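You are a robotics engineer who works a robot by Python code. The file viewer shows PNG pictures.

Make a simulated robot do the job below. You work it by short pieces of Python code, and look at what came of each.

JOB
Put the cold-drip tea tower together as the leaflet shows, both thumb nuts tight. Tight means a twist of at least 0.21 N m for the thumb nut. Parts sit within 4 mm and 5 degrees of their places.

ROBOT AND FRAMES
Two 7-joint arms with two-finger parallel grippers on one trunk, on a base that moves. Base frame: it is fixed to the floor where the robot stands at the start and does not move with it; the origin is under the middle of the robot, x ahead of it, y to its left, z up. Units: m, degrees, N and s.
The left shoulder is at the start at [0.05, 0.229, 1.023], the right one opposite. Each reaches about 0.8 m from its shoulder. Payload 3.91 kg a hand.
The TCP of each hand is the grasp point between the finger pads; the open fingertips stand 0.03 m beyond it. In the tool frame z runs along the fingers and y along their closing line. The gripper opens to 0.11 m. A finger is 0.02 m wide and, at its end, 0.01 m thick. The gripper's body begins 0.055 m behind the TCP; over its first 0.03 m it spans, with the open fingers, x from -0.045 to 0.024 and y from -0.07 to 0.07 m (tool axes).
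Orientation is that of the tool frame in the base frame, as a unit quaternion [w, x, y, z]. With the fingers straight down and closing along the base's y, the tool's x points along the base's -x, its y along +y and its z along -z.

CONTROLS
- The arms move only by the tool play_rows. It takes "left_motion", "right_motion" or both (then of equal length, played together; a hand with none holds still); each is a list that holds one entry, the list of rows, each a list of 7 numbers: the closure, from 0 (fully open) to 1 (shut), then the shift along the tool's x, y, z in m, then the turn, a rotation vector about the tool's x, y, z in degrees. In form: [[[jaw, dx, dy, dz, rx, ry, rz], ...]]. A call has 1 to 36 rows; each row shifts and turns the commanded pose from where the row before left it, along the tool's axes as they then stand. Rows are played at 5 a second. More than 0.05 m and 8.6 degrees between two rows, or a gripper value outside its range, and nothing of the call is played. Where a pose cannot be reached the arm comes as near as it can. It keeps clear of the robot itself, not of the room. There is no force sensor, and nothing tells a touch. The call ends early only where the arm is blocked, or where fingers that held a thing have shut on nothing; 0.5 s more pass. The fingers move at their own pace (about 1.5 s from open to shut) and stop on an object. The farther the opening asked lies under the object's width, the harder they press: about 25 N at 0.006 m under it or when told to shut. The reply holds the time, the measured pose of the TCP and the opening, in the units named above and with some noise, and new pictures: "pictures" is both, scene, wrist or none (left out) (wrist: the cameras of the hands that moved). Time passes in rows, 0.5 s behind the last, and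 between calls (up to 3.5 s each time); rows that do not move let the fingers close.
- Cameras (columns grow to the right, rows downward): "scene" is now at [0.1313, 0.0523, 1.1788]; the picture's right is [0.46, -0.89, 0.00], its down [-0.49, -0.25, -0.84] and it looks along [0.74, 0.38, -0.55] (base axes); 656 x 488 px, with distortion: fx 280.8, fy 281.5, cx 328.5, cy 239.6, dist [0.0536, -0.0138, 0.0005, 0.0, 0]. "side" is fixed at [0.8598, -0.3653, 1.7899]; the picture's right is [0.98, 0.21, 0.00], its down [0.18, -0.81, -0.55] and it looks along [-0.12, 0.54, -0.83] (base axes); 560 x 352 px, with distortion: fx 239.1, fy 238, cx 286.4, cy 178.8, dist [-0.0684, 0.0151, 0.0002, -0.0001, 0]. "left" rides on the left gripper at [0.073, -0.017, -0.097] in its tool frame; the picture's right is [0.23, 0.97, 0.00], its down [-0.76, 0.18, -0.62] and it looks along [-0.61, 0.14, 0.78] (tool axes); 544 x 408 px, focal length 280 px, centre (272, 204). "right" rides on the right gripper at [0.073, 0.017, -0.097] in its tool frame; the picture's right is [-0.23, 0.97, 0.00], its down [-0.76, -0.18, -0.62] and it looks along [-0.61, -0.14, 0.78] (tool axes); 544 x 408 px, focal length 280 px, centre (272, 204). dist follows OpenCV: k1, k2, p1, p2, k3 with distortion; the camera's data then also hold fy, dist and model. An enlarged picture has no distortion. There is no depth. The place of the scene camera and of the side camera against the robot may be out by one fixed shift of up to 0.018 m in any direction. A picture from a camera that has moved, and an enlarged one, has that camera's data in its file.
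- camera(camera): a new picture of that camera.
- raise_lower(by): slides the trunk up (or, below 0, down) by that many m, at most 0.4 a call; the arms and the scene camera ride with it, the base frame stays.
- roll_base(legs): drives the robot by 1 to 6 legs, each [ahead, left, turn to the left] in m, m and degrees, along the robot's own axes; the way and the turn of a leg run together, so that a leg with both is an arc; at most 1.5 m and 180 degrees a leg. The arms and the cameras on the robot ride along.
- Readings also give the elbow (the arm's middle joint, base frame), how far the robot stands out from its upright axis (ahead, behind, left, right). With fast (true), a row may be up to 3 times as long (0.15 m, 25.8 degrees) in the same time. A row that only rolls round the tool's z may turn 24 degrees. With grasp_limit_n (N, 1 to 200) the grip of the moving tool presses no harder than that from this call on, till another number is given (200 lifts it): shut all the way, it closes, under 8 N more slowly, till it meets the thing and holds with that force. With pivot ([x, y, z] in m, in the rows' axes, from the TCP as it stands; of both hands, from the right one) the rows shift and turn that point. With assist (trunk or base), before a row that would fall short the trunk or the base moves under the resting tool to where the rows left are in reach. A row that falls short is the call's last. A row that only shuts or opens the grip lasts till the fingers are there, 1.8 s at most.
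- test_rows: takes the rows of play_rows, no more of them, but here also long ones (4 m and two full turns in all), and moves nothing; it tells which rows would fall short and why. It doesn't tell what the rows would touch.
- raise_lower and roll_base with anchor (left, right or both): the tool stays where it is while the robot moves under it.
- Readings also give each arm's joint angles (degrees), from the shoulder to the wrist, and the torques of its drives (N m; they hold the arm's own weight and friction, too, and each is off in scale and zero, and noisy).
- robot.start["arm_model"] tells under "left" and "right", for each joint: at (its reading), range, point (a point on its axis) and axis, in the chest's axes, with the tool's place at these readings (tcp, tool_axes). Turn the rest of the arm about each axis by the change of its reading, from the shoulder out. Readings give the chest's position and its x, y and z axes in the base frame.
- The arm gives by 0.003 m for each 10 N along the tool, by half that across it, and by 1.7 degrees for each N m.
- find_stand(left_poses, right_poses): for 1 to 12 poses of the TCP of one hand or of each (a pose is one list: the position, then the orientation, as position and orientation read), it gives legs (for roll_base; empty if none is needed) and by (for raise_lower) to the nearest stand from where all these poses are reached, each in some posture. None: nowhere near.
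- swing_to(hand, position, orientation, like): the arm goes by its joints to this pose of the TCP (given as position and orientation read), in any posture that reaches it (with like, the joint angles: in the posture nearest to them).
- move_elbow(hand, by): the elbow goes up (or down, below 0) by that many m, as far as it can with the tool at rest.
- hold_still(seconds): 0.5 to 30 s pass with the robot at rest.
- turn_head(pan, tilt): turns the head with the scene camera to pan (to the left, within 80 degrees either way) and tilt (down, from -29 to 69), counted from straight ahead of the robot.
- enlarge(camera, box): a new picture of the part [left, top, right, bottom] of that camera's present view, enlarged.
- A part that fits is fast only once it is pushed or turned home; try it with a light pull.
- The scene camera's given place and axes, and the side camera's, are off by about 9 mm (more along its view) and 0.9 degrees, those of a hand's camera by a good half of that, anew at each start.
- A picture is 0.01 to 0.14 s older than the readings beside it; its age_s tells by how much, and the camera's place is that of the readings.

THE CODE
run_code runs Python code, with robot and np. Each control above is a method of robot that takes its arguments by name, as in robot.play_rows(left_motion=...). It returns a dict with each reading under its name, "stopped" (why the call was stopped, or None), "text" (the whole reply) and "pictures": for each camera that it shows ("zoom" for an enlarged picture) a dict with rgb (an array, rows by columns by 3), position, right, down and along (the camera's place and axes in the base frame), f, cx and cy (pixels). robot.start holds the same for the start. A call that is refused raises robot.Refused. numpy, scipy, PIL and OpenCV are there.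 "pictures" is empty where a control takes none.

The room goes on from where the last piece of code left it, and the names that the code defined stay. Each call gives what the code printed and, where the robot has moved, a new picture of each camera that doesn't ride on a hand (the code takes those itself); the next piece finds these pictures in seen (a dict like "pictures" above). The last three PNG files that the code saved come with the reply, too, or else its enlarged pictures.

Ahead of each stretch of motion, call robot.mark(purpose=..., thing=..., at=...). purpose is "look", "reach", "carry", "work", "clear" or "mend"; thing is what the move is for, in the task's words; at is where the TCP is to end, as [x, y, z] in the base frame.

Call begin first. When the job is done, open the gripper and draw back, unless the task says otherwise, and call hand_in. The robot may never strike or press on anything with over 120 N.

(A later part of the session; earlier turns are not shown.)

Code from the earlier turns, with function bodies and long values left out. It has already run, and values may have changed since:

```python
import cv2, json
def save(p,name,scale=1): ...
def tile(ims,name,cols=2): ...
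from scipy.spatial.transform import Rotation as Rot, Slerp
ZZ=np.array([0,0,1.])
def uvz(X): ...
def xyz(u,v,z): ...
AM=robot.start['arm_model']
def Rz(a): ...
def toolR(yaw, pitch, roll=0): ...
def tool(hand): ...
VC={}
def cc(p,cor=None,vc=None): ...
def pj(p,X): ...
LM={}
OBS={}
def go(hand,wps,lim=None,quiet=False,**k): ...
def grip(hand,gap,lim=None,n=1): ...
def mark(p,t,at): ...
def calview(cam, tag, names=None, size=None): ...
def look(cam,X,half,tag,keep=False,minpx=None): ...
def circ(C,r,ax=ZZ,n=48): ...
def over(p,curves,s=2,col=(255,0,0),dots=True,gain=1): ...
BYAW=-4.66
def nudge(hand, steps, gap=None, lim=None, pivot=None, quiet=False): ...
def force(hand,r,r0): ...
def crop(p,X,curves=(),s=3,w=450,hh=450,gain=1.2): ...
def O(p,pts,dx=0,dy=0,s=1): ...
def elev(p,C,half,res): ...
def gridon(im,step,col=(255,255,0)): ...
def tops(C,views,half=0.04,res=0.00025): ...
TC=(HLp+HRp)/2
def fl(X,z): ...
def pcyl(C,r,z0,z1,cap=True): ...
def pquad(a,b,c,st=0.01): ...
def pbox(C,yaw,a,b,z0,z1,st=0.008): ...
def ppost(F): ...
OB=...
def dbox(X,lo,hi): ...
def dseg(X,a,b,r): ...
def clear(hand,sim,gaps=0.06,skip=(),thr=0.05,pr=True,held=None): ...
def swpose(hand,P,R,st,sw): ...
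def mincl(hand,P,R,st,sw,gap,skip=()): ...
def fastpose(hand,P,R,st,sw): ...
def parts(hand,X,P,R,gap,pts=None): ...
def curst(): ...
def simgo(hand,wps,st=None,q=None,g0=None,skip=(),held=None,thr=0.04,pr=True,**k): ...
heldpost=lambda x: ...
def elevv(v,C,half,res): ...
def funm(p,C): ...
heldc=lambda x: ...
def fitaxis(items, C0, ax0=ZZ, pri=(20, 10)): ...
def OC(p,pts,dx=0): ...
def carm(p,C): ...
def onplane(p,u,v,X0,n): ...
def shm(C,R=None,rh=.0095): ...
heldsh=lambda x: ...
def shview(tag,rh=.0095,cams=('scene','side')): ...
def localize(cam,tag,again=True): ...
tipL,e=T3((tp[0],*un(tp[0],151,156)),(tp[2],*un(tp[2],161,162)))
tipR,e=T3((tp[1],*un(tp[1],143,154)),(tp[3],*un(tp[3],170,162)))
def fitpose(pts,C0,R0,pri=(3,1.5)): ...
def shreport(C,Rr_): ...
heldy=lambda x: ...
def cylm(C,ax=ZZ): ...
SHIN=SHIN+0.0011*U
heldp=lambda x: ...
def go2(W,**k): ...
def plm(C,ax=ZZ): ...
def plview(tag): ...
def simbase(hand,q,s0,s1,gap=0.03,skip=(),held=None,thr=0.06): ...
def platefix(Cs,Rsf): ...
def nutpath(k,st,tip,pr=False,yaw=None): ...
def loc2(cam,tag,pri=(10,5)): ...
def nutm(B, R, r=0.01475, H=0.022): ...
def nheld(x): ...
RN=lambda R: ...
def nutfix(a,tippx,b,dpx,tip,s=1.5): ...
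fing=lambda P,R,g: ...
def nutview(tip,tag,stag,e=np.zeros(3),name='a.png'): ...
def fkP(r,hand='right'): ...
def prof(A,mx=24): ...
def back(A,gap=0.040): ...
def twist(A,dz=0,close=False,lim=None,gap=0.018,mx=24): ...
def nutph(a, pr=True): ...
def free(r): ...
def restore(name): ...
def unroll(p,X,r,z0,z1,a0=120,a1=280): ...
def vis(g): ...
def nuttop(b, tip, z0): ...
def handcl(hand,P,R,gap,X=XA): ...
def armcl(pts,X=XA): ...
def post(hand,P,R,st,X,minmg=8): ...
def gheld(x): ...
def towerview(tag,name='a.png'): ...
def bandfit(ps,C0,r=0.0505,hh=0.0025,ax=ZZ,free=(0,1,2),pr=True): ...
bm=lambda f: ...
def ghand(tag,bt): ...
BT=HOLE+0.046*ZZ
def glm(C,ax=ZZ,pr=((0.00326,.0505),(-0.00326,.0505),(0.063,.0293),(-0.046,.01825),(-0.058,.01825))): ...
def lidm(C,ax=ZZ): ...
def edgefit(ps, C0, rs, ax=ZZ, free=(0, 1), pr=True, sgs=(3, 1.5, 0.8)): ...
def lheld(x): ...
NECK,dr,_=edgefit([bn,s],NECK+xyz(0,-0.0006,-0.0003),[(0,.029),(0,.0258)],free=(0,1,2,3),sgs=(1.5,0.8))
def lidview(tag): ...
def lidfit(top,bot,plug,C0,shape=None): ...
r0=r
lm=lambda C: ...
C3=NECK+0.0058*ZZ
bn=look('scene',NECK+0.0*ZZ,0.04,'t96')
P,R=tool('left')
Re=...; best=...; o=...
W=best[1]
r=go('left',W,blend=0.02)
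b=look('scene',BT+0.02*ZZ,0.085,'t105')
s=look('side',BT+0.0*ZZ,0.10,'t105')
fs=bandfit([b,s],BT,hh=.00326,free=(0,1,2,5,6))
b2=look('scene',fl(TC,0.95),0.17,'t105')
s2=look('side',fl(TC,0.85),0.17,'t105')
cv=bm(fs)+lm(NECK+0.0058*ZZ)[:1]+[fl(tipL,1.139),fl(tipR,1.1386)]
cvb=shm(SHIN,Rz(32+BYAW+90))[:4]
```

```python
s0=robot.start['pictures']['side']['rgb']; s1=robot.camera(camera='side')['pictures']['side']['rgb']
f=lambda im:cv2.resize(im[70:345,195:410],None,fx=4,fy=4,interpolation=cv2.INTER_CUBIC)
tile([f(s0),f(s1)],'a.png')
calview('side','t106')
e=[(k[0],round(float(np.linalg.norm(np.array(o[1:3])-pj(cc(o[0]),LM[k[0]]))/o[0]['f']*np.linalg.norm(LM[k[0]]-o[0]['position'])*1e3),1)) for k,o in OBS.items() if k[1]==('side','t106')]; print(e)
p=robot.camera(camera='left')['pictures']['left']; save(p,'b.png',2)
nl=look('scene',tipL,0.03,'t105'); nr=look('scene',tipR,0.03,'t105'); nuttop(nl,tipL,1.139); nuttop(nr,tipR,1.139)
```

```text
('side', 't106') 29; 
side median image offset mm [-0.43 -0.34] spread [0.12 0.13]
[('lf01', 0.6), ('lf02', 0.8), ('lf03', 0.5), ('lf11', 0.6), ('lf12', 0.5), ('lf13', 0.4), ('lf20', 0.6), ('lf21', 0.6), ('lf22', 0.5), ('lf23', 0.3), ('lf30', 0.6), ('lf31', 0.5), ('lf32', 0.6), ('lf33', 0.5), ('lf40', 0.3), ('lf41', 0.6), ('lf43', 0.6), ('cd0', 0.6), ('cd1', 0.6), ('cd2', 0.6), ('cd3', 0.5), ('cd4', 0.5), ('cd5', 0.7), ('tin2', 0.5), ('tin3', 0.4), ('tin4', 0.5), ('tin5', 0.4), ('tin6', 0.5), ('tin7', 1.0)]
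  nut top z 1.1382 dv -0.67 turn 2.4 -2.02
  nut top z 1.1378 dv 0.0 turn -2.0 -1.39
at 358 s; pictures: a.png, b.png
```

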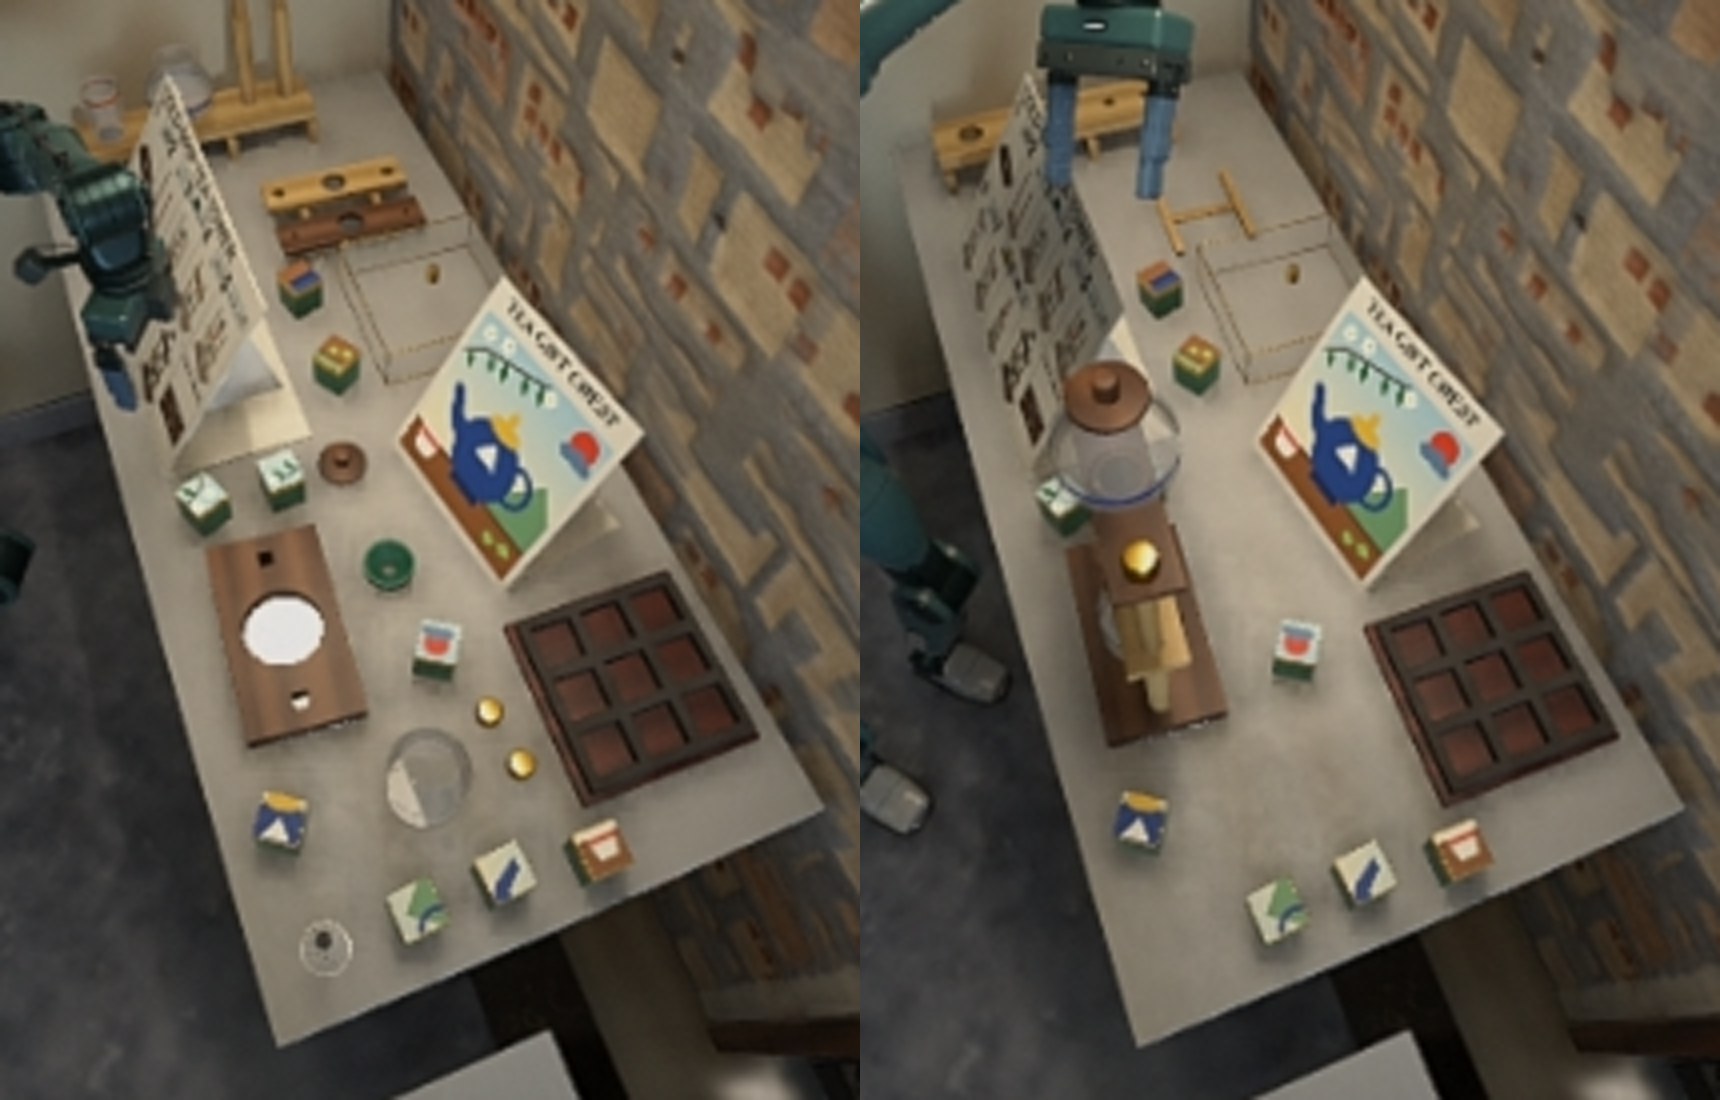

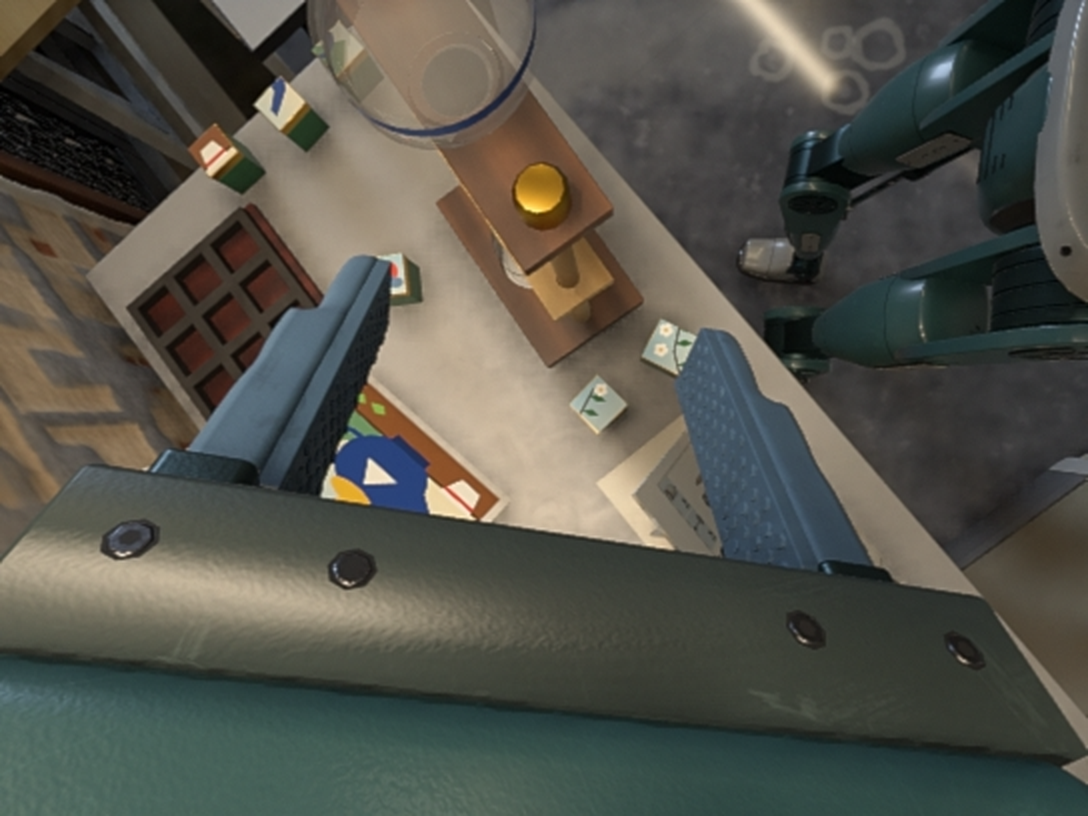

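Request:
hand_in()

```text
Handed in.
```

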